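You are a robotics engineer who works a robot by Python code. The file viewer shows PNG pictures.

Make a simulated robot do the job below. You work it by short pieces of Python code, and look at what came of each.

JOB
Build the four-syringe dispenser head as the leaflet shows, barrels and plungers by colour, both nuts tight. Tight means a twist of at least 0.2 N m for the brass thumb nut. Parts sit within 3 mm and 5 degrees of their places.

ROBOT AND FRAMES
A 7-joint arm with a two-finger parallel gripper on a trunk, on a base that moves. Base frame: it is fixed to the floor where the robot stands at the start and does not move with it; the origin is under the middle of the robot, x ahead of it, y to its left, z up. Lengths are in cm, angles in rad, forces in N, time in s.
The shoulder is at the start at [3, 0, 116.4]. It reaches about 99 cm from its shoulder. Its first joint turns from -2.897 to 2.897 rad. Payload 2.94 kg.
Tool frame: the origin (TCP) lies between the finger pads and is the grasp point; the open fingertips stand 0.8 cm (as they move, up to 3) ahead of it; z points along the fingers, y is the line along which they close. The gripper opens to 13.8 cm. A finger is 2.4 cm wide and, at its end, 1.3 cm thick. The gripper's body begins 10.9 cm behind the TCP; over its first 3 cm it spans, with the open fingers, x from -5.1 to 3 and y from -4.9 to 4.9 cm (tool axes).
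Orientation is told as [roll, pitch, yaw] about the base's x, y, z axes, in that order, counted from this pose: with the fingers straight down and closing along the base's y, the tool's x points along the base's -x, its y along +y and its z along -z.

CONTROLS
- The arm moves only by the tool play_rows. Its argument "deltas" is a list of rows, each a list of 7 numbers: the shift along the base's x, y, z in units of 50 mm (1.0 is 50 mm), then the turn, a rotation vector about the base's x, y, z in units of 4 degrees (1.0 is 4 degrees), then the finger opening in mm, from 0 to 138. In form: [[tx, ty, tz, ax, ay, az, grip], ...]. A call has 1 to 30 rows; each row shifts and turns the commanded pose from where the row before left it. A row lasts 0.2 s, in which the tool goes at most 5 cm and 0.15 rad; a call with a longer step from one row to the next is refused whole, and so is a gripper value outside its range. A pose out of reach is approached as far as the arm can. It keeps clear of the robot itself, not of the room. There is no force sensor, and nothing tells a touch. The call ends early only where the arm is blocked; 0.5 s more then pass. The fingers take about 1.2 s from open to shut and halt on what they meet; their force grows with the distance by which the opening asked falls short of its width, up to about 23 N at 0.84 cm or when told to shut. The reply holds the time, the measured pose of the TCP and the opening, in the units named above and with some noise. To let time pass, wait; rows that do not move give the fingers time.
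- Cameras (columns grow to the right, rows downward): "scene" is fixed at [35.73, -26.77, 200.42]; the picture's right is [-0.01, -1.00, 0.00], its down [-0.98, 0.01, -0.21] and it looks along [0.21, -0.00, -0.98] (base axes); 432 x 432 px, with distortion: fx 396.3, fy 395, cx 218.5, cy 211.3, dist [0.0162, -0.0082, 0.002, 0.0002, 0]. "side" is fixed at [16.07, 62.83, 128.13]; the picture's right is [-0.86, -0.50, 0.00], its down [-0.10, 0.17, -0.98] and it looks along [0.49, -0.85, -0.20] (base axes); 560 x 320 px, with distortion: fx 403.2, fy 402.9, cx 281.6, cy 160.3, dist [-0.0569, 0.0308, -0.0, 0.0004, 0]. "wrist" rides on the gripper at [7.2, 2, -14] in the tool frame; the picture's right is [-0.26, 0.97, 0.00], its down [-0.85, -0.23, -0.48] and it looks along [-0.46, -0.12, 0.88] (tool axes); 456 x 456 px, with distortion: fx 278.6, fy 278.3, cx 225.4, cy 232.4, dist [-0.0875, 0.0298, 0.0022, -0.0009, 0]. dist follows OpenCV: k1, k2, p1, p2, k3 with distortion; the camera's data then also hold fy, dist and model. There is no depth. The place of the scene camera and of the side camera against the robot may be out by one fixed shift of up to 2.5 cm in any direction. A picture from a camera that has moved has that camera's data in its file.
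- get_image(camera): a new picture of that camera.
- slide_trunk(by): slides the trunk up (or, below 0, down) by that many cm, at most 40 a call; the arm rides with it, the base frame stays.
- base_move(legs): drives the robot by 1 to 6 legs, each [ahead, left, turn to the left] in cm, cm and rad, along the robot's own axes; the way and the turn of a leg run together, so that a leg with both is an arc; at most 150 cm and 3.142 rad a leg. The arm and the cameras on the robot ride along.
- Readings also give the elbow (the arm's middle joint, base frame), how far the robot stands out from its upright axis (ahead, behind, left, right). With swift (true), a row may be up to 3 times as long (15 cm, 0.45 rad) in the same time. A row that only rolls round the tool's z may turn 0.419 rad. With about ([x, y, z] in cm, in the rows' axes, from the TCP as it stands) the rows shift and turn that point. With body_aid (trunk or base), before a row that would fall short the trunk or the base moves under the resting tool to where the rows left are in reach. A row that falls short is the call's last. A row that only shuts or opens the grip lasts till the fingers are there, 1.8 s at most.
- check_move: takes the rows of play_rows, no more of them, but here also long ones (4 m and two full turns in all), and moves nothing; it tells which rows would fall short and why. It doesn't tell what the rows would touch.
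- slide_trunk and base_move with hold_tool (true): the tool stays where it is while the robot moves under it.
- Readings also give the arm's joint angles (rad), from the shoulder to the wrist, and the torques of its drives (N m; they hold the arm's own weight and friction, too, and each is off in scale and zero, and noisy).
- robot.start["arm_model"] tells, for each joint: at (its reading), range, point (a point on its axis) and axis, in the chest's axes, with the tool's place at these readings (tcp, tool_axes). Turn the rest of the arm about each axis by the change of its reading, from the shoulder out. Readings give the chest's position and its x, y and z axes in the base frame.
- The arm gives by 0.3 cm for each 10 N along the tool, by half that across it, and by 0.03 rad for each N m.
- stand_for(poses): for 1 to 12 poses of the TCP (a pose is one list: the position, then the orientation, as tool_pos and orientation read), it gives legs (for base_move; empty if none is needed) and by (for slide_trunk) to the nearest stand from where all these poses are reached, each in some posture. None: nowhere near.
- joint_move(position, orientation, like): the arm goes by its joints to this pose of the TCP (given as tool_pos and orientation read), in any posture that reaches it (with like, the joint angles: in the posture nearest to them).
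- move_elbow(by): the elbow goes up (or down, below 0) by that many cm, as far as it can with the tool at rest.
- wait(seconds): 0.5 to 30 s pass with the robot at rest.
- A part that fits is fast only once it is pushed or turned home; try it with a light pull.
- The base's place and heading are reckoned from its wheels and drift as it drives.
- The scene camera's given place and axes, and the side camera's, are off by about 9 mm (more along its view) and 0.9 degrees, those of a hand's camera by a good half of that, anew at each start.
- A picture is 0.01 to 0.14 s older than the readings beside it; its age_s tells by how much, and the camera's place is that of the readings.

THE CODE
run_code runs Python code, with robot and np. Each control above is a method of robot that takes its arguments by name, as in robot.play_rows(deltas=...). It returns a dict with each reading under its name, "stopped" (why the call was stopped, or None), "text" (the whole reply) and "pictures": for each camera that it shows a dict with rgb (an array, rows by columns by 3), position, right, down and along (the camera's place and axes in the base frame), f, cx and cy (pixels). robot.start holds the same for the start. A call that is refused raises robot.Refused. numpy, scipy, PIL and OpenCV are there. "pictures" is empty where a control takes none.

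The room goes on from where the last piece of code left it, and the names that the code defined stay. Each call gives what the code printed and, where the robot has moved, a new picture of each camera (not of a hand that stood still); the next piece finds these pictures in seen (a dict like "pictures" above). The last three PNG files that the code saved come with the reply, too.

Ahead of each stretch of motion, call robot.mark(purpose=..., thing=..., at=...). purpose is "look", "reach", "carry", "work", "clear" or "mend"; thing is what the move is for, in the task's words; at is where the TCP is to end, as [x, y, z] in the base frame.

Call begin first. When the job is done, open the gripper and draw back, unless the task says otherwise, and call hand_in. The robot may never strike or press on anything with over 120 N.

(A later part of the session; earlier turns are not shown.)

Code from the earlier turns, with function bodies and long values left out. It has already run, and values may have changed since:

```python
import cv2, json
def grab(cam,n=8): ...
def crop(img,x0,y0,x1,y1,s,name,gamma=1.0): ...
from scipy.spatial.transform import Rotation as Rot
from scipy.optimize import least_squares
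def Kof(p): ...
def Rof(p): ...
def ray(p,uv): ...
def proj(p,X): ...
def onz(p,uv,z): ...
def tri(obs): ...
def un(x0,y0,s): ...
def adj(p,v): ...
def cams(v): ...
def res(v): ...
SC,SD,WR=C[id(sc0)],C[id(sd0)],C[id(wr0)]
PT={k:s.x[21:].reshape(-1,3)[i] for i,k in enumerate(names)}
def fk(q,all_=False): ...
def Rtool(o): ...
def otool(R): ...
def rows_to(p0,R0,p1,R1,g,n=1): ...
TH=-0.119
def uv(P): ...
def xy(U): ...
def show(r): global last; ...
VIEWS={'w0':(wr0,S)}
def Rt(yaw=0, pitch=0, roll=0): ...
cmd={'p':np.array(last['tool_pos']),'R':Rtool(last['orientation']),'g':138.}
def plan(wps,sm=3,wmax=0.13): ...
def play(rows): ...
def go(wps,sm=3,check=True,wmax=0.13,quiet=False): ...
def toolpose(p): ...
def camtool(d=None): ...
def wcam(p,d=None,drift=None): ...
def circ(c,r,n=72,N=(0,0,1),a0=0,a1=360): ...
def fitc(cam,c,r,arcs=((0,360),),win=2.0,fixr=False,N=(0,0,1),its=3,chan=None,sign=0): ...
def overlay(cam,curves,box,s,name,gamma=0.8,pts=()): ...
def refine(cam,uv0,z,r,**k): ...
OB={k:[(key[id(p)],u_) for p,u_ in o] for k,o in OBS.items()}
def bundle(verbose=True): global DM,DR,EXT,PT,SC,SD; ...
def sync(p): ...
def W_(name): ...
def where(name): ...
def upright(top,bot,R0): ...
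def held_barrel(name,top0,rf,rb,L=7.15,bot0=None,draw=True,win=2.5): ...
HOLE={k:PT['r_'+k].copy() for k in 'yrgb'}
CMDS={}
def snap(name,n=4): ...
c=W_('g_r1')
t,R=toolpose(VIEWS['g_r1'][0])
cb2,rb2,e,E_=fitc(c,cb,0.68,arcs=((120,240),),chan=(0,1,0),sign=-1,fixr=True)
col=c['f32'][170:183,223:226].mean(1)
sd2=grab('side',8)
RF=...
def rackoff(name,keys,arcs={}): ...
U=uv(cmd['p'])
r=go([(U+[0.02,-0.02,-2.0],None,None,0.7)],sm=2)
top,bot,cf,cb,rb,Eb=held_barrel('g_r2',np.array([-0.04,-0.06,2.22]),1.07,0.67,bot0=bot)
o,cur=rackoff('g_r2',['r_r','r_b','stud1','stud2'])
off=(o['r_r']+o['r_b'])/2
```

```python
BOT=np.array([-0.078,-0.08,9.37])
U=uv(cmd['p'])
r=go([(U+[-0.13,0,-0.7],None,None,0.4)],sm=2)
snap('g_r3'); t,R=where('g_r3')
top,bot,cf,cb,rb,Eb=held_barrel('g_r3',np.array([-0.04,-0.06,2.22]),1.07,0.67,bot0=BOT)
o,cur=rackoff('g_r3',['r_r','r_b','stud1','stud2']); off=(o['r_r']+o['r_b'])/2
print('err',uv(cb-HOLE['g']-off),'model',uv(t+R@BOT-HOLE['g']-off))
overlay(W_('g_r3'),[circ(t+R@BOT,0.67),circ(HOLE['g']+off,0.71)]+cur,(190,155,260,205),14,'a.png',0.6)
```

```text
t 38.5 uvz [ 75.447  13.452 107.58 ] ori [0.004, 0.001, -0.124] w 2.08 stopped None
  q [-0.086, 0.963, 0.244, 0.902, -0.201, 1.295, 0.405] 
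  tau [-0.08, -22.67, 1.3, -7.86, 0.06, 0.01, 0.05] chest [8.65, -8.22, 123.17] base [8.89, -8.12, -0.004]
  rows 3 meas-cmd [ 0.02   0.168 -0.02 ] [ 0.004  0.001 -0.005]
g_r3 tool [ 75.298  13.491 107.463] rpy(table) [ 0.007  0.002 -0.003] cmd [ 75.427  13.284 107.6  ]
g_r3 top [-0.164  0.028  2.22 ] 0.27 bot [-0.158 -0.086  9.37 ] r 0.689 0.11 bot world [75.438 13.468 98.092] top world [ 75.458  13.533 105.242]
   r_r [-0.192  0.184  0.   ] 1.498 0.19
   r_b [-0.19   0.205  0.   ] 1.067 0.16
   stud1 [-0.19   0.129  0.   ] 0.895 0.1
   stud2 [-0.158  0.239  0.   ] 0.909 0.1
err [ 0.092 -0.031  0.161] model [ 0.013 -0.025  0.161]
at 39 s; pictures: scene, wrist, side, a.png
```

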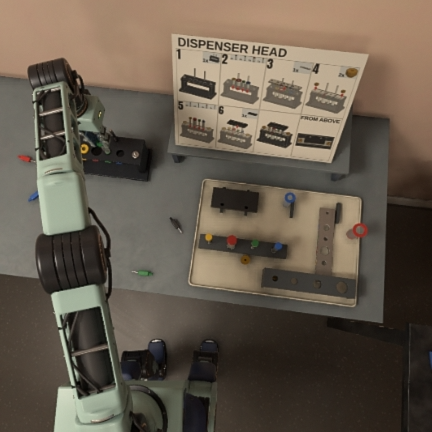

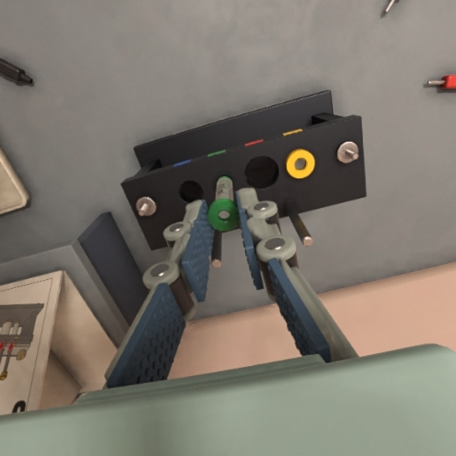

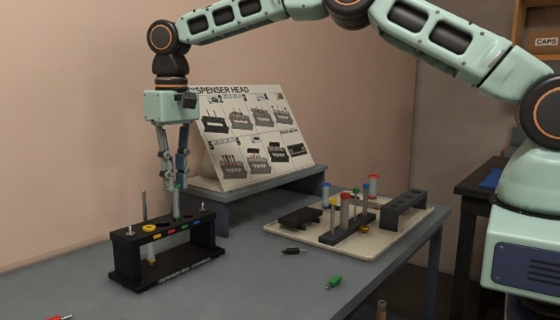

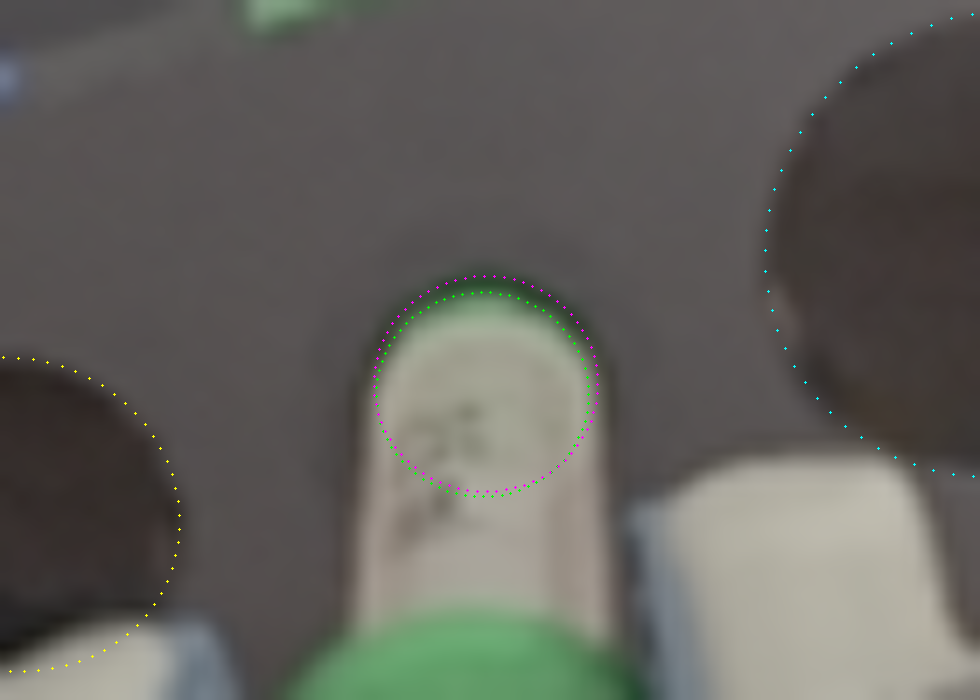

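```python
U=uv(cmd['p'])
r=go([(U+[0.0,0.02,-1.3],None,None,0.33)],sm=2)
snap('g_r4'); t,R=where('g_r4')
a=VIEWS['g_r3'][0]['f32'][200:232,208:240]; b=VIEWS['g_r4'][0]['f32'][200:232,208:240]
def shift(a,b):
    wm=np.eye(2,3,dtype=np.float32); f=lambda x:np.ascontiguousarray(x.mean(2),np.float32)
    cc,wm=cv2.findTransformECC(f(a),f(b),wm,cv2.MOTION_TRANSLATION,(3,100,1e-6),None,3); return wm[:,2].round(2),round(cc,3)
print('flange shift px',shift(a,b))
crop(VIEWS['g_r4'][0],170,140,290,240,8,'a.png',0.6)
sd2=grab('side',4); crop(sd2,135,165,215,265,9,'b.png',0.7)
```

```text
t 39.9 uvz [ 75.268  13.26  106.19 ] ori [0.004, 0.001, -0.124] w 2.08 stopped None
  q [-0.086, 0.977, 0.241, 0.915, -0.202, 1.269, 0.405] 
  tau [0.15, -21.89, 1.47, -8.29, 0.14, 0.15, -0.04] chest [8.65, -8.22, 123.17] base [8.89, -8.12, -0.004]
  rows 5 meas-cmd [-0.158 -0.045 -0.11 ] [ 0.004  0.001 -0.005]
g_r4 tool [ 75.455  13.249 106.273] rpy(table) [ 0.007  0.002 -0.005] cmd [ 75.427  13.304 106.3  ]
flange shift px (array([-0.  , -0.03], dtype=float32), 0.893)
at 40 s; pictures: scene, wrist, side, a.png, b.png
```

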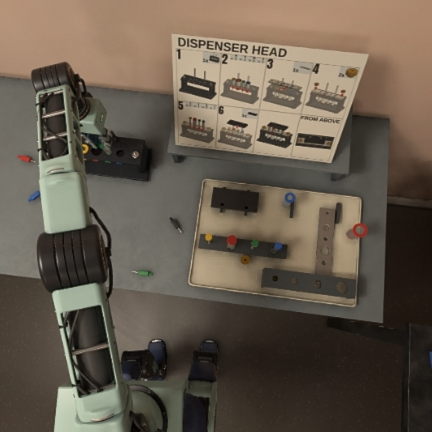

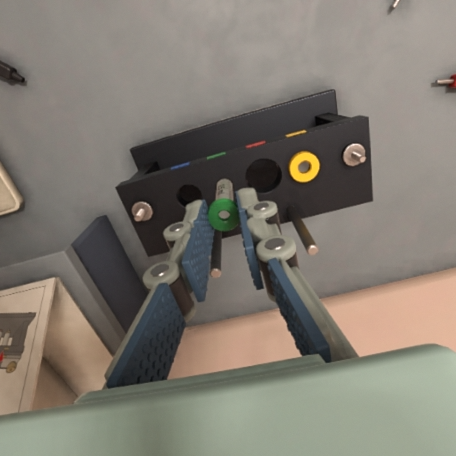

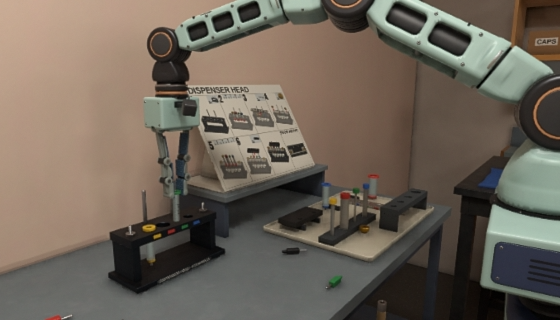

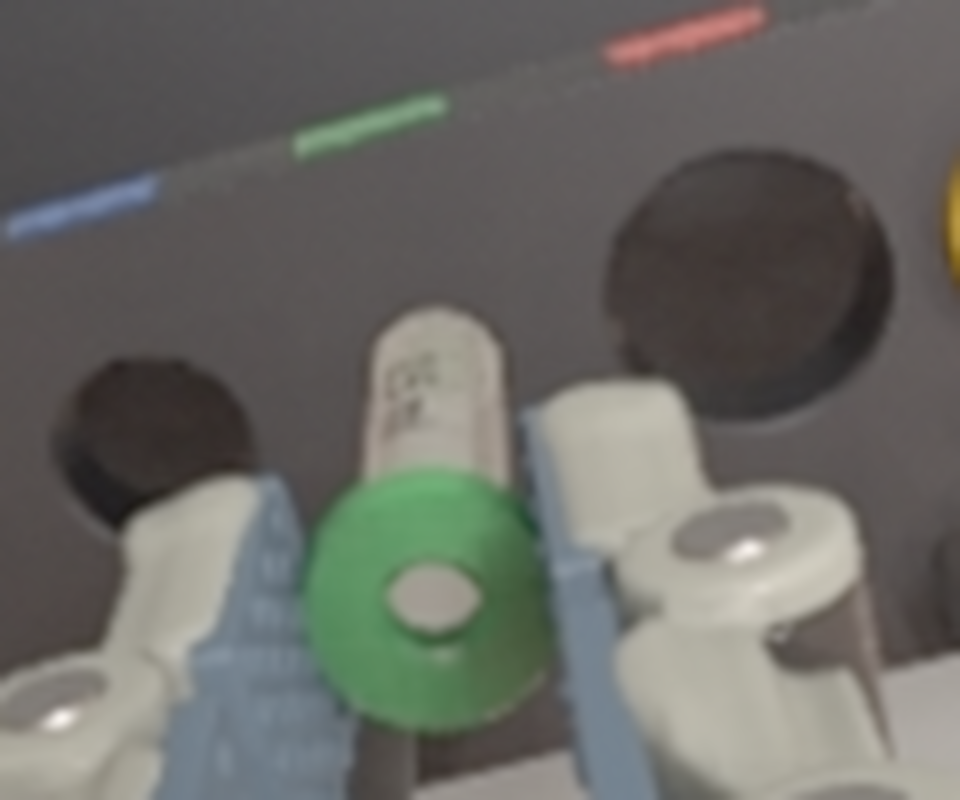

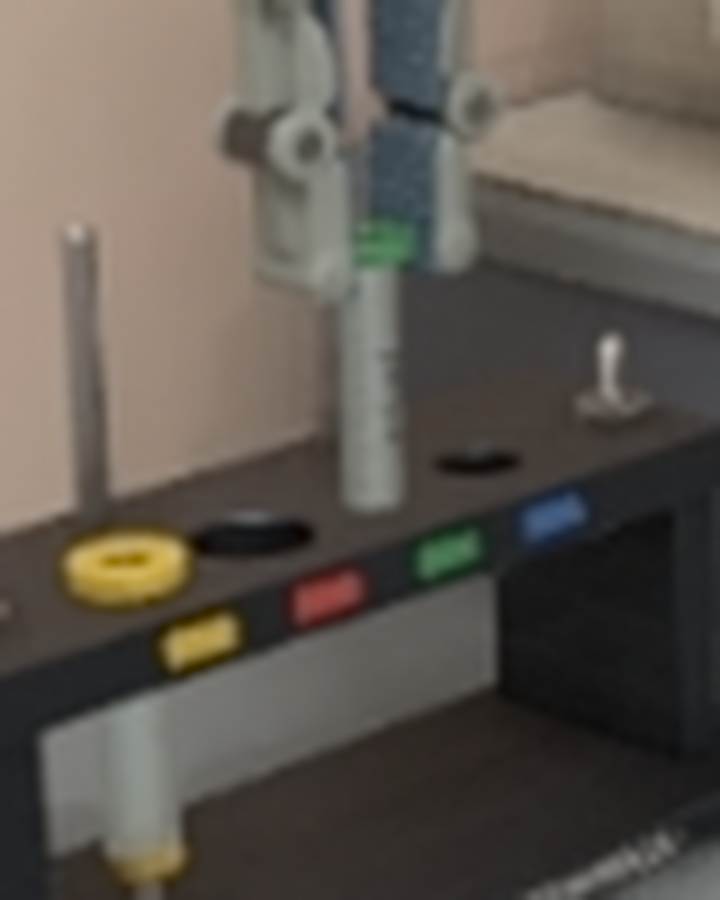

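```python
U=uv(cmd['p'])
r=go([([U[0],U[1],102.2],None,None,1.2),([U[0],U[1],101.1],None,None,0.5)],sm=2,quiet=True)
robot.mark(purpose='clear',thing='green barrel',at=xy([U[0],U[1],104]).tolist())
r=go([(None,None,28,1),(None,None,28,1)],sm=1,quiet=True)
snap('g_r5',3); U=uv(cmd['p']); G=uv(PT['bar_red'])
robot.mark(purpose='reach',thing='red barrel',at=xy([G[0],G[1],101.3]).tolist())
r=go([(U+[0,0,3],None,28,1.5),([74,10,107],Rt(),36,3.0),([62.5,-50,105.5],None,52,4.3),([G[0],G[1],103],None,52,2.5),([G[0],G[1],101.3],None,52,1.2)])
snap('r_pre'); t,R=where('r_pre'); c=W_('r_pre')
cc,rr,e,E_=fitc(c,PT['bar_red'],1.85,arcs=((-80,60),(280,300)),win=3); print(uv(cc),rr,e,'in tool',R.T@(cc-t))
overlay(c,[circ(cc,rr)],(150,130,330,310),6,'a.png')
crop(VIEWS['g_r5'][0],140,150,330,270,5,'b.png',0.6)
```

```text
t 48.0 uvz [ 62.492 -56.269 101.2  ] ori [0.0, 0.006, -0.125] w 5.22 stopped None
  q [0.941, 1.258, 0.178, 0.494, -0.175, 1.4, -0.731] 
  tau [0.26, -24.74, 0.71, -7.74, 0.01, 0.01, 0.04] chest [8.7, -8.15, 123.39] base [8.89, -8.12, -0.004]
  rows 26 meas-cmd [-0.191  0.004 -0.1  ] [ 0.001  0.006 -0.006]
r_pre tool [ 62.547 -56.257 101.268] rpy(table) [ 0.     0.004 -0.005] cmd [ 62.683 -56.273 101.3  ]
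[ 62.724 -56.232  96.356] 1.8536418267635009 0.10161917679303994 in tool [-0.199  0.026  4.911]
at 48 s; pictures: scene, wrist, side, a.png, b.png
```

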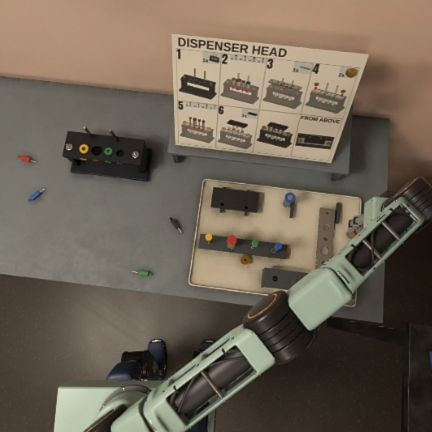

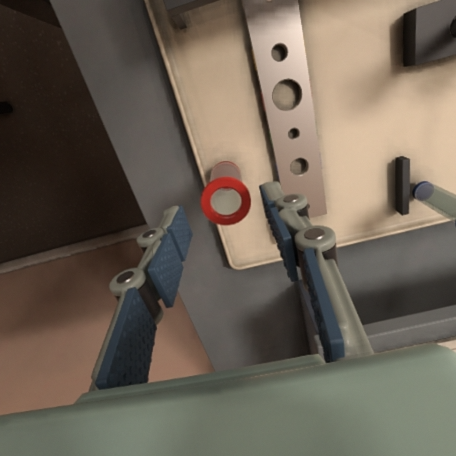

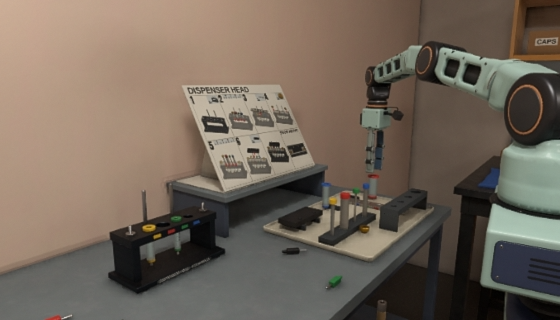

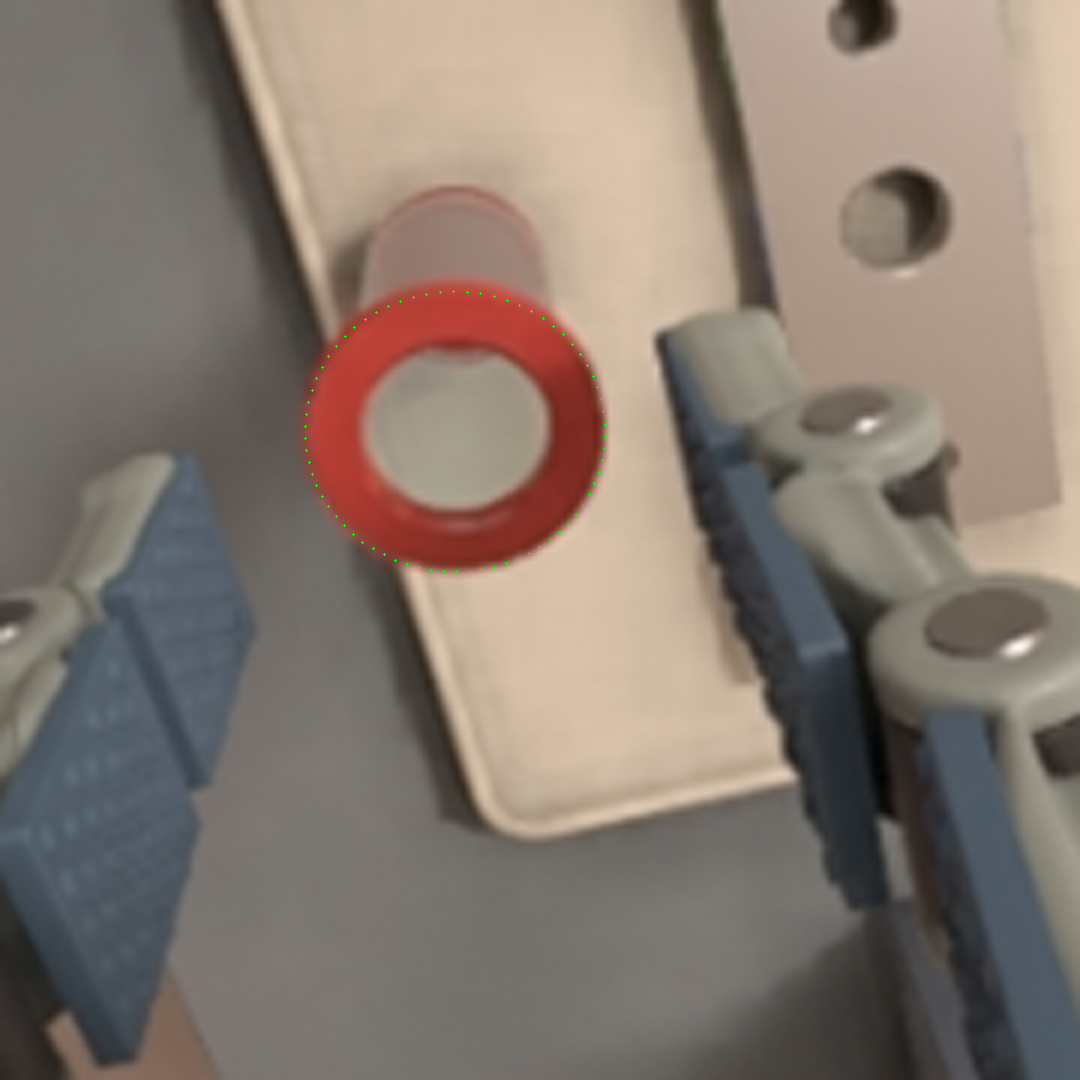

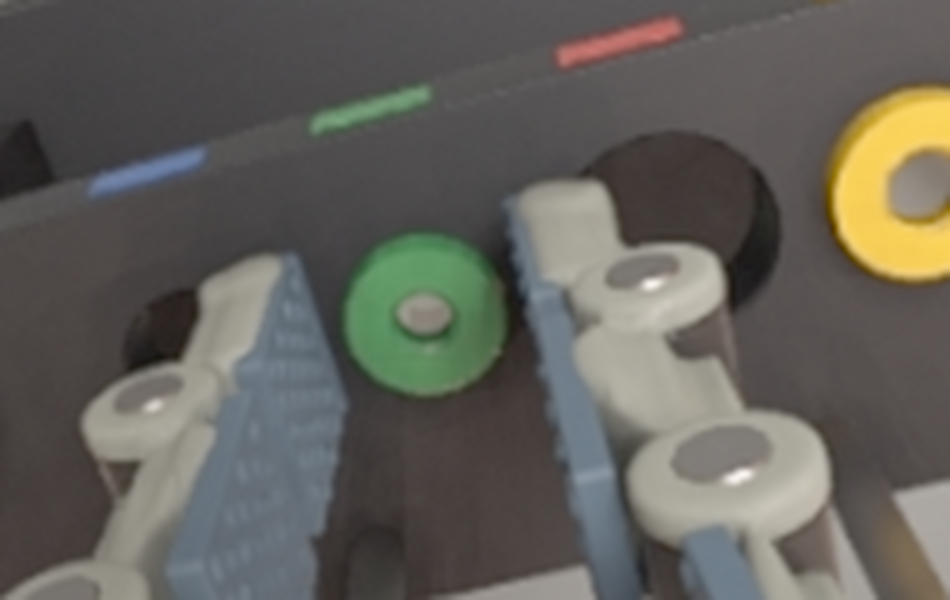

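```python
U=uv(cmd['p'])
robot.mark(purpose='reach',thing='red barrel',at=xy([G[0],G[1],98.75]).tolist())
r=go([([U[0]+0.05,U[1]+0.02,98.75],None,46,1.0)],sm=2,quiet=True)
snap('r_at',3); t,R=where('r_at'); c=W_('r_at')
cc,rr,e,E_=fitc(c,PT['bar_red'],1.85,arcs=((-80,60),(280,300)),win=2.5); o=R.T@(cc-t); print(uv(cc),rr,e,'in tool',o)
if abs(o[1])<0.2 and abs(o[0])<0.4:
    U=uv(cmd['p'])
    r=go([(U+[0,o[1],0],None,40,1),(None,None,37,1),(None,None,31,1),(None,None,31,1)],sm=1,quiet=True); print(r['gripper_width'])
    if 3.4<r['gripper_width']<3.9:
        H=uv(HOLE['r'])
        robot.mark(purpose='carry',thing='red barrel',at=xy([H[0],H[1],101.5]).tolist())
        r=go([(U+[-0.1,0.1,1.8],None,None,1.0),([61,-53.5,107],None,None,2.5),([61.5,-47,112],None,None,3.5),([74,10,112],Rt(),None,4.0),([H[0]-0.05,H[1],109.8],None,None,2.2)])
        snap('r_r1'); where('r_r1')
        top,bot,cf,cb,rb,Eb=held_barrel('r_r1',np.array([o[0],-0.04,2.33]),1.84,1.45,win=3.5)
        o,cur=rackoff('r_r1',['r_b','stud1','stud2'])
        overlay(W_('r_r1'),[circ(cb,rb),circ(cf,1.84),circ(HOLE['r']+o['r_b'],1.5)]+cur,(120,130,320,250),6,'a.png',0.6)
```

```text
r_at tool [ 62.575 -56.173  98.912] rpy(table) [ 0.     0.004 -0.005] cmd [ 62.733 -56.253  98.75 ]
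[ 62.75  -56.17   96.356] 1.8629375022441745 0.09935627589669119 in tool [-0.185  0.004  2.555]
3.67
t 56.7 uvz [ 75.52   16.794 109.8  ] ori [0.002, 0.004, -0.126] w 3.67 stopped None
  q [-0.143, 1.011, 0.264, 0.745, -0.222, 1.41, 0.447] 
  tau [0.12, -22.59, 1.12, -8.21, 0.08, 0.18, -0.02] chest [8.61, -8.22, 123.12] base [8.89, -8.12, -0.004]
  rows 29 meas-cmd [0.023 0.114 0.   ] [ 0.002  0.004 -0.007]
r_r1 tool [ 75.524  16.811 109.828] rpy(table) [ 0.004  0.005 -0.005] cmd [ 75.497  16.681 109.8  ]
r_r1 top [-0.087 -0.058  2.33 ] 0.08 bot [-0.15   0.003  9.48 ] r 1.491 0.19 bot world [ 75.629  16.85  100.347] top world [ 75.599  16.762 107.497]
   r_b [0.026 0.075 0.   ] 1.063 0.2
   stud1 [0.042 0.075 0.   ] 0.894 0.09
   stud2 [0.052 0.086 0.   ] 0.924 0.09
at 57 s; pictures: scene, wrist, side, a.png
```

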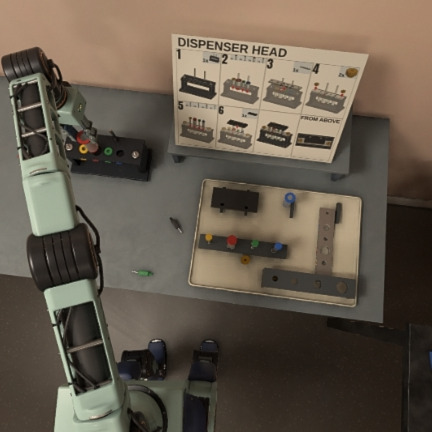

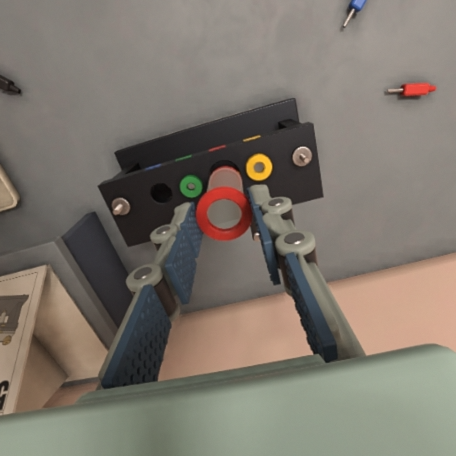

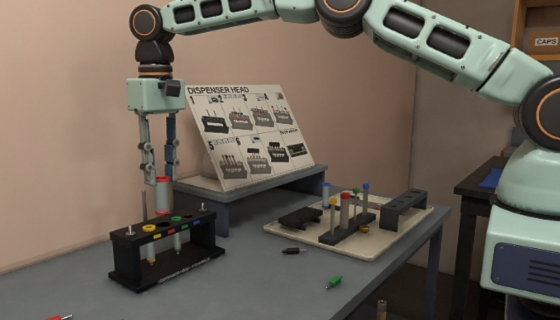

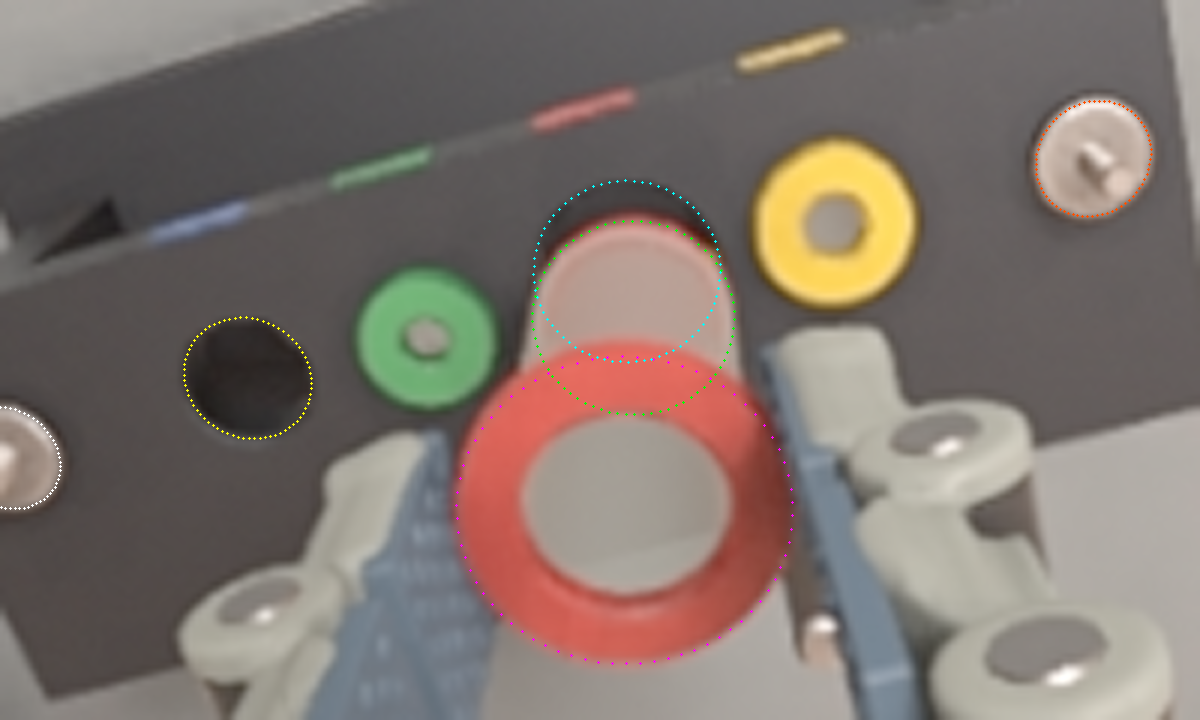

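```python
def pcam(cam,d):
    """perturb camera about the TCP by d=(dx,dy,dz,rx,ry,rz)"""
    t,_=toolpose(cam['raw']); Rd=Rot.from_rotvec(d[3:]).as_matrix(); q=dict(cam)
    q['position']=t+d[:3]+Rd@(cam['position']-t); q['right'],q['down'],q['along']=Rof(cam)@Rd.T; return q
def W_(name,d=None):
    q=wcam(VIEWS[name][0],d); q['raw']=VIEWS[name][0]; return q
RV={'y_r1':['r_y','r_g','r_b','stud1','stud2'],'y_r2':['r_r','r_g','r_b','stud1','stud2'],'y_r3':['r_g','r_b','stud1','stud2'],'y_r4':['r_g','r_b','stud1','stud2'],'y_r5':['r_g','r_b','stud2'],
    'g_r1':['r_r','r_b','stud1','stud2'],'g_r2':['r_r','r_b','stud1','stud2'],'g_r3':['r_r','r_b','stud1','stud2'],'g_r4':['r_r','stud1','stud2'],'g_r5':['stud1','stud2'],'r_r1':['r_b','stud1','stud2']}
RO=[]
for vn,ks in RV.items():
    c=W_(vn)
    for k in ks:
        cc,rr,e,_=fitc(c,PT[k],RF[k][0],arcs=RF[k][1],win=3)
        if e<0.3 and abs(rr-RF[k][0])<0.05: RO.append((vn,k,proj(c,cc)[0]))
        else: print('skip',vn,k,round(rr,3),round(e,2))
RO.append(('y_r1','r_r',[o for v_,o in OB['r_r'] if v_=='y_r1'][0]))
vns=list(RV); ks=['stud1','r_y','r_r','r_g','r_b','stud2']
def rackpts(v):
    c=v[:3]; d=np.array([-np.sin(TH+v[3]),np.cos(TH+v[3]),0]); s=[v[4],v[5],v[6],v[7],v[8],-v[4]]
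    return {k:c+d*s[i]+[0,0,v[9] if 'stud' in k else 0] for i,k in enumerate(ks)}
def res(v):
    X=rackpts(v); r=[]
    C={vn:pcam(W_(vn),v[10+6*i:16+6*i]) for i,vn in enumerate(vns)}
    for vn,k,u_ in RO: r+=list((proj(C[vn],X[k])[0]-u_)/0.15)
    r+=list((v[10:].reshape(-1,6)/[.07,.07,.07,.0015,.0015,.0015]).ravel())
    for k in ks:
        for vk,u_ in OB[k]:
            if vk in('sc','sd'): r+=list((proj(SC if vk=='sc' else SD,X[k])[0]-u_)/1.0)
    return np.array(r)
v0=np.r_[(PT['stud1']+PT['stud2'])/2-[0,0,0.5],0,9.17,5.08,1.7,-1.68,-4.86,0.5,np.zeros(6*len(vns))]
s=least_squares(res,v0); RK=rackpts(s.x); cov=np.sqrt(np.diag(np.linalg.inv(s.jac.T@s.jac)))
print(uv(s.x[:3]),s.x[3:10],cov[:10],np.sqrt(np.mean(s.fun[:2*len(RO)]**2))*0.15)
for k in ks: print(k,uv(RK[k]),uv(RK[k]-PT[k]))
for i,vn in enumerate(vns):
    d=s.x[10+6*i:16+6*i]; t,R=toolpose(VIEWS[vn][0]); print(vn,uv(d[:3]),d[3:].round(4),'true-cmd',uv(t+d[:3]-CMDS[vn][0]) if vn in CMDS else '','true-tcp',uv(t+d[:3]-VIEWS[vn][1]['tool_pos']))
```

```text
[75.496 15.073 97.933] [ 0.003  9.137  5.076  1.701 -1.68  -4.866  0.567] [0.029 0.025 0.068 0.001 0.027 0.023 0.009 0.01  0.016 0.013] 0.07221767547572688
stud1 [75.466 24.21  98.5  ] [-0.079  0.056  0.069]
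r_y [75.479 20.149 97.933] [-0.056  0.08   0.002]
r_r [75.49  16.774 97.933] [-0.057  0.094 -0.002]
r_g [75.501 13.393 97.933] [-0.035  0.089  0.002]
r_b [75.511 10.207 97.933] [-0.058  0.08   0.01 ]
stud2 [75.525  5.936 98.5  ] [-0.06   0.117  0.085]
y_r1 [-0.036  0.082 -0.018] [0.    0.    0.001] true-cmd  true-tcp [ 0.105  0.147 -0.005]
y_r2 [ 0.088 -0.063  0.006] [-0.    -0.001 -0.001] true-cmd  true-tcp [0.148 0.133 0.017]
y_r3 [-0.062  0.016  0.026] [0. 0. 0.] true-cmd  true-tcp [0.072 0.007 0.209]
y_r4 [ 0.011 -0.039 -0.034] [ 0.     0.    -0.001] true-cmd  true-tcp [0.05  0.104 0.041]
y_r5 [-0.008 -0.024 -0.029] [0. 0. 0.] true-cmd  true-tcp [0.028 0.122 0.034]
g_r1 [ 0.027 -0.019 -0.079] [-0. -0.  0.] true-cmd [-0.12   0.119  0.031] true-tcp [-0.013 -0.007  0.101]
g_r2 [ 0.027 -0.002  0.033] [-0.    -0.     0.001] true-cmd [-0.03   0.113  0.026] true-tcp [-0.089 -0.075  0.076]
g_r3 [ 0.087 -0.094  0.129] [-0. -0. -0.] true-cmd [-0.042  0.113 -0.008] true-tcp [-0.062 -0.055  0.012]
g_r4 [0.002 0.119 0.023] [ 0.001 -0.     0.001] true-cmd [ 0.03   0.064 -0.004] true-tcp [0.188 0.109 0.106]
g_r5 [-0.022 -0.018 -0.036] [ 0.    -0.    -0.001] true-cmd [0.04  0.103 0.014] true-tcp [ 0.157 -0.009  0.074]
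r_r1 [-0.087 -0.001 -0.001] [-0.     0.     0.001] true-cmd [-0.06   0.13   0.027] true-tcp [-0.083  0.016  0.027]
at 57 s; pictures: none, as the robot has not moved
```

```python
for k in RK: PT[k]=RK[k].copy()
HOLE={k:RK['r_'+k].copy() for k in 'yrgb'}
REG={}
def reg(name,keys,extra=(),verbose=True):
    c=W_(name); obs=list(extra)
    for k in keys:
        cc,rr,e,_=fitc(c,PT[k],RF[k][0],arcs=RF[k][1],win=3)
        if e<0.3 and abs(rr-RF[k][0])<0.06: obs.append((PT[k],proj(c,cc)[0]))
        else: print('   skip',k,round(rr,3),round(e,2))
    X=np.array([o[0] for o in obs]); U_=np.array([o[1] for o in obs])
    f=lambda d:np.r_[((proj(pcam(c,d),X)-U_)/0.15).ravel(),d/[.07,.07,.07,.001,.001,.0015]]
    s=least_squares(f,np.zeros(6)); d=s.x; t,R=toolpose(VIEWS[name][0])
    t2=t+d[:3]; R2=Rot.from_rotvec(d[3:]).as_matrix()@R
    if verbose: print(name,'reg',uv(d[:3]),d[3:].round(4),'px',np.abs(s.fun[:-6]).max().round(2)*0.15,'true',uv(t2),'true-cmd',uv(t2-CMDS[name][0]),'rpy',otool(Rot.from_euler('z',-TH).as_matrix()@R2).round(4))
    REG[name]=(pcam(c,d),t2,R2); return REG[name]
c,t,R=reg('r_r1',['r_b','stud1','stud2'])
for ch in (None,(1,0,0),(0,1,0)):
  for rr in (1.44,1.47):
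    cb,_,e,E_=fitc(c,t+R@[-0.12,0,9.48],rr,arcs=((100,260),),fixr=True,chan=ch,sign=-1); print(ch,rr,R.T@(cb-t),round(e,2),'err',uv(cb-HOLE['r']))
cb,_,e,E_=fitc(c,t+R@[-0.12,0,9.48],1.45,arcs=((100,260),),fixr=True,chan=(1,0,0),sign=-1)
overlay(c,[circ(cb,1.45),circ(HOLE['r'],1.5)],(195,150,255,200),16,'a.png',0.6,pts=E_)
sd2=grab('side',6)
overlay(dict(SD,f32=sd2['f32']),[circ(cb,1.45,36),circ(t+R@[-0.087,-0.058,2.33],1.84,36),circ(HOLE['r'],1.5,36)],(135,165,190,235),14,'b.png',0.7)
```

```text
r_r1 reg [-0.09  -0.003  0.001] [-0.     0.     0.001] px 0.06149999999999999 true [ 75.434  16.808 109.829] true-cmd [-0.063  0.127  0.029] rpy [ 0.004  0.005 -0.005]
None 1.44 [-0.083  0.018  9.48 ] 0.2 err [-0.021  0.086  2.415]
None 1.47 [-0.124  0.012  9.48 ] 0.19 err [0.02  0.08  2.415]
(1, 0, 0) 1.44 [-0.065  0.029  9.48 ] 0.2 err [-0.038  0.098  2.415]
(1, 0, 0) 1.47 [-0.103  0.023  9.48 ] 0.18 err [-0.     0.092  2.415]
(0, 1, 0) 1.44 [-0.111  0.004  9.48 ] 0.25 err [0.008 0.072 2.415]
(0, 1, 0) 1.47 [-0.15  -0.004  9.48 ] 0.12 err [0.047 0.064 2.415]
at 57 s; pictures: a.png, b.png
```

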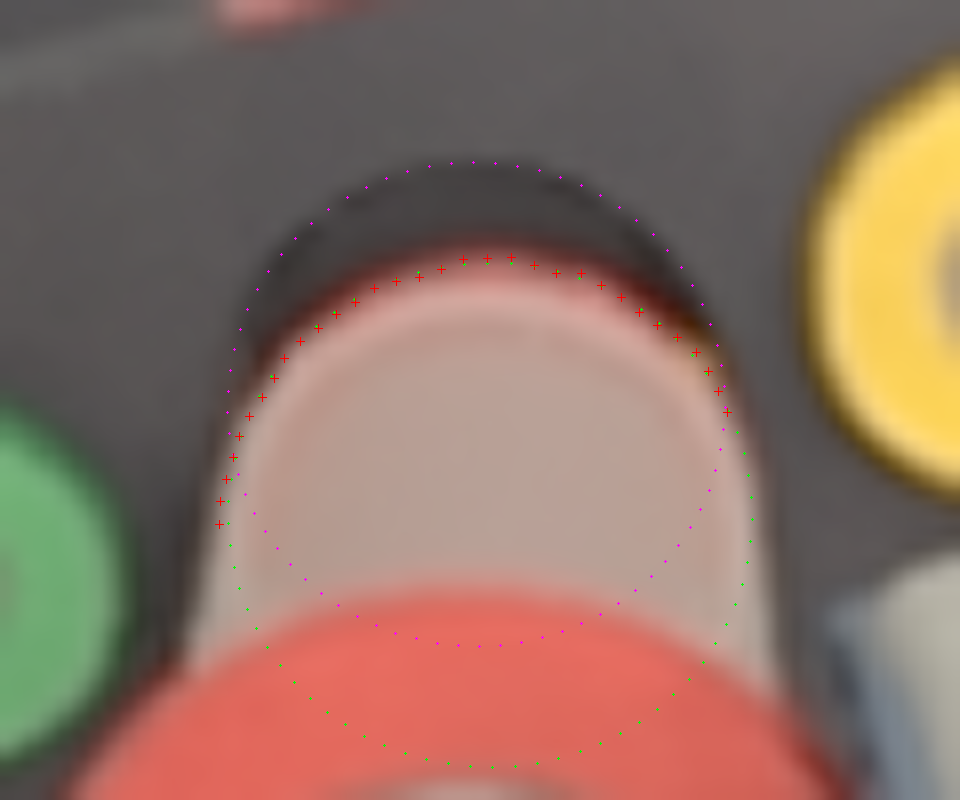

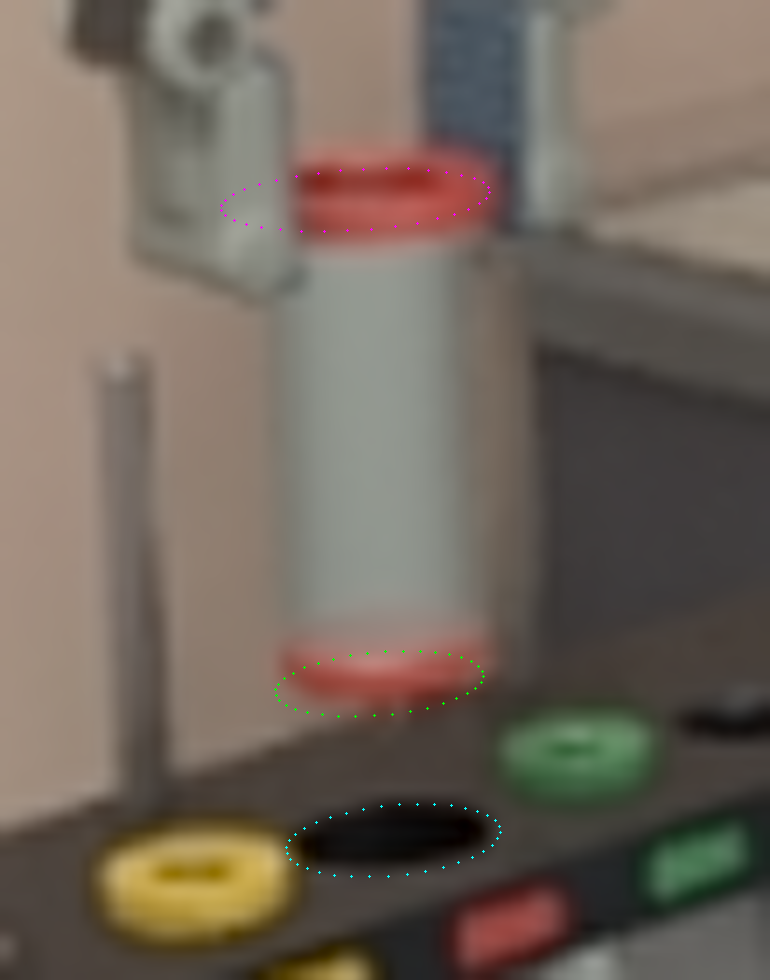

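```python
BOT=np.array([-0.06,0.025,9.4])
U=uv(cmd['p'])
r=go([(U+[-0.02,-0.09,-2.1],None,None,0.7)],sm=2,quiet=True)
snap('r_r2'); c,t,R=reg('r_r2',['r_b','stud1','stud2']); err=uv(t+R@BOT-HOLE['r']); print('err',err)
overlay(c,[circ(t+R@BOT,1.45),circ(HOLE['r'],1.5)],(195,150,255,200),16,'a.png',0.6)
if np.hypot(*err[:2])<0.12:
    U=uv(cmd['p'])
    r=go([(U+[-err[0],-err[1],-0.25],None,None,0.3),(U+[-err[0],-err[1],-1.4],None,None,0.3)],sm=2)
    snap('r_r3'); reg('r_r3',['r_b','stud1','stud2'])
    print('flange shift px',shift(VIEWS['r_r2'][0]['f32'][190:240,200:248],VIEWS['r_r3'][0]['f32'][190:240,200:248]))
    sd2=grab('side',4); crop(sd2,125,165,205,265,9,'b.png',0.7)
```

```text
r_r2 reg [ 0.012 -0.039  0.035] [-0.  0.  0.] px 0.042 true [ 75.491  16.652 107.821] true-cmd [0.014 0.062 0.121] rpy [ 0.004  0.006 -0.005]
err [ 0.002 -0.054  0.487]
t 59.5 uvz [ 75.401  16.528 106.37 ] ori [0.003, 0.005, -0.124] w 3.67 stopped None
  q [-0.136, 1.028, 0.258, 0.81, -0.222, 1.326, 0.45] 
  tau [0.15, -23.11, 1.34, -8.1, 0.07, 0.07, -0.02] chest [8.6, -8.23, 123.12] base [8.89, -8.12, -0.004]
  rows 6 meas-cmd [-0.074 -0.117  0.07 ] [ 0.004  0.005 -0.005]
r_r3 reg [-0.049 -0.005  0.002] [-0.  0.  0.] px 0.066 true [ 75.45   16.656 106.398] true-cmd [-0.026  0.011  0.098] rpy [ 0.005  0.005 -0.004]
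flange shift px (array([ 0.33, -0.01], dtype=float32), 0.937)
at 59 s; pictures: scene, wrist, side, a.png, b.png
```

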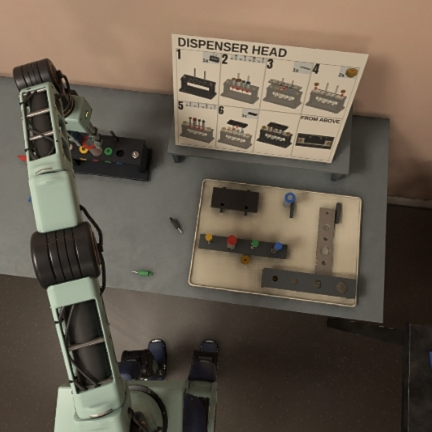

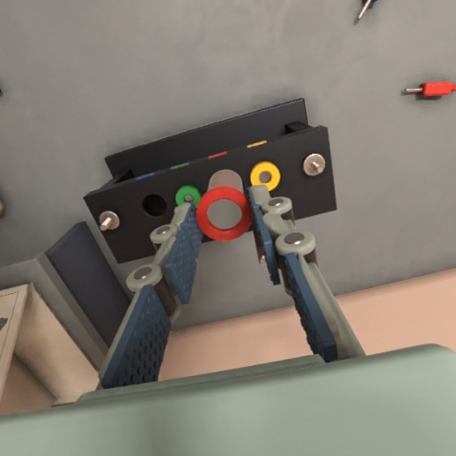

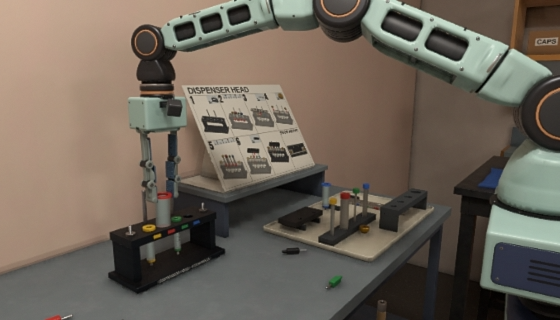

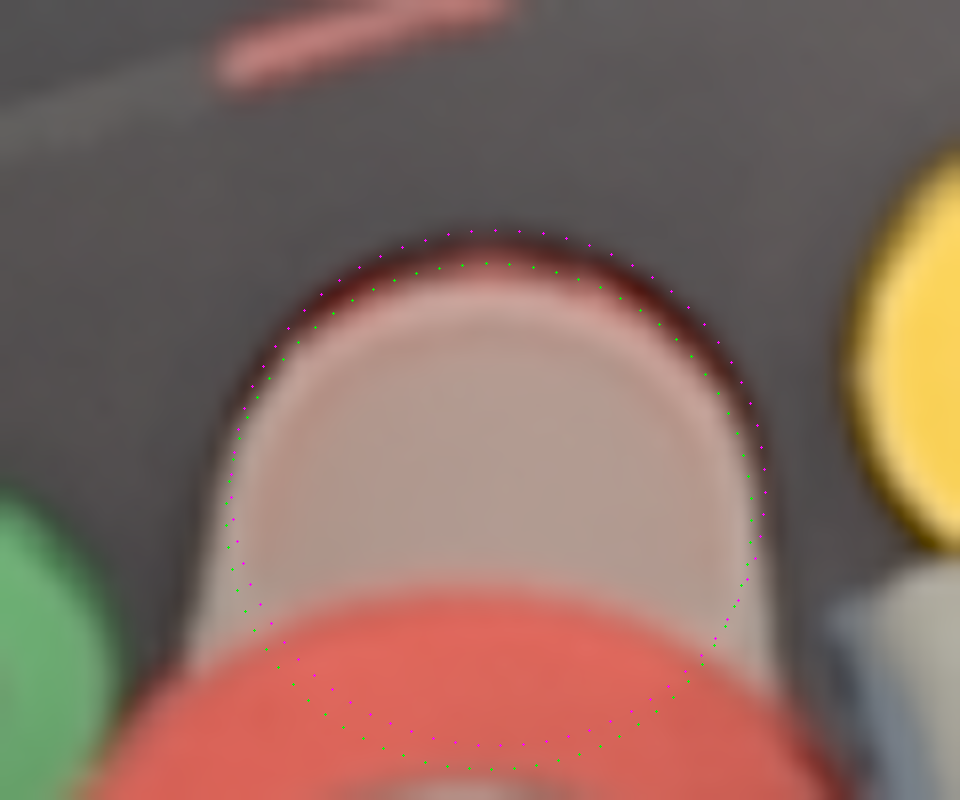

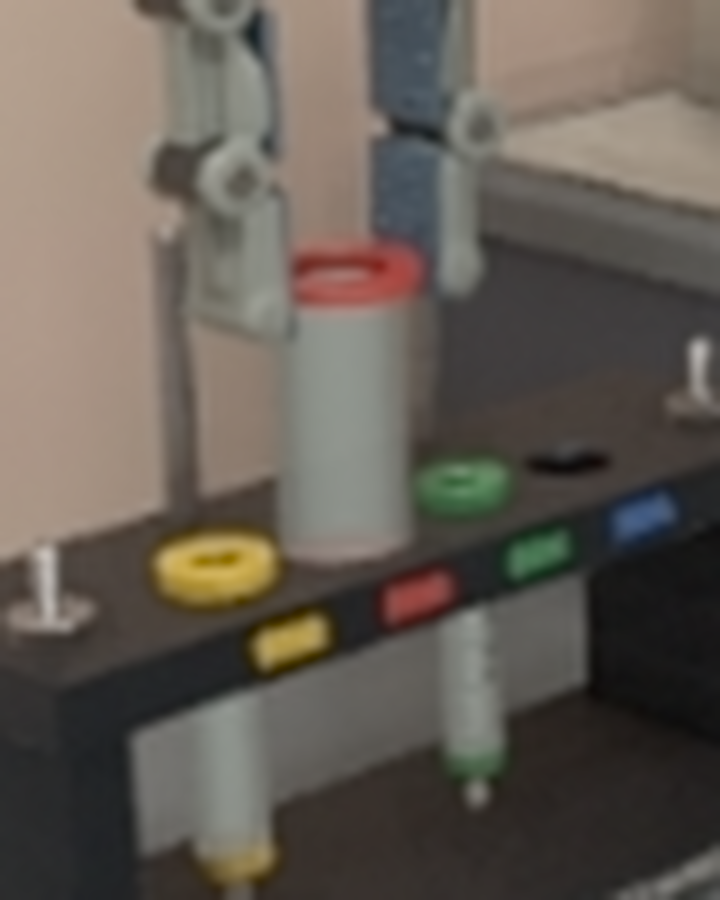

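```python
U=uv(cmd['p'])+[0,0.04,0]
r=go([([U[0],U[1],102.6],None,None,1.2),([U[0],U[1],101.5],None,None,0.5)],sm=2,quiet=True)
robot.mark(purpose='clear',thing='red barrel',at=xy([U[0],U[1],104]).tolist())
r=go([(None,None,43,1),(None,None,43,1)],sm=1,quiet=True)
snap('r_r5',3); U=uv(cmd['p']); G=uv(PT['bar_blue'])
robot.mark(purpose='reach',thing='blue barrel',at=xy([G[0],G[1],101.3]).tolist())
r=go([(U+[0,0,3],None,43,1.5),([74,12,106.5],Rt(),43,3.0),([69.5,-32,105],None,43,4.3),([G[0],G[1],103],None,43,2.5),([G[0],G[1],101.3],None,43,1.2)])
snap('b_pre'); t,R=where('b_pre'); c=W_('b_pre')
cc,rr,e,E_=fitc(c,PT['bar_blue'],1.4,arcs=((-80,60),(280,300)),win=3); o=R.T@(cc-t); print(uv(cc),rr,e,'in tool',o)
overlay(c,[circ(cc,rr)],(150,130,330,310),6,'a.png')
crop(VIEWS['r_r5'][0],140,150,330,270,5,'b.png',0.6)
```

```text
t 66.9 uvz [ 69.279 -37.219 101.38 ] ori [0.0, 0.003, -0.122] w 4.25 stopped None
  q [0.719, 0.972, 0.216, 1.065, -0.201, 1.126, -0.386] 
  tau [0.12, -21.38, 1.3, -7.76, 0.0, 0.09, -0.06] chest [8.6, -8.23, 123.11] base [8.89, -8.12, -0.004]
  rows 22 meas-cmd [-0.019  0.085  0.08 ] [ 0.     0.003 -0.003]
b_pre tool [ 69.372 -37.254 101.422] rpy(table) [ 0.001  0.001 -0.004] cmd [ 69.297 -37.304 101.3  ]
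[ 69.396 -37.199  96.345] 1.4420582659768466 0.08925455834871078 in tool [-0.029  0.052  5.076]
at 67 s; pictures: scene, wrist, side, a.png, b.png
```

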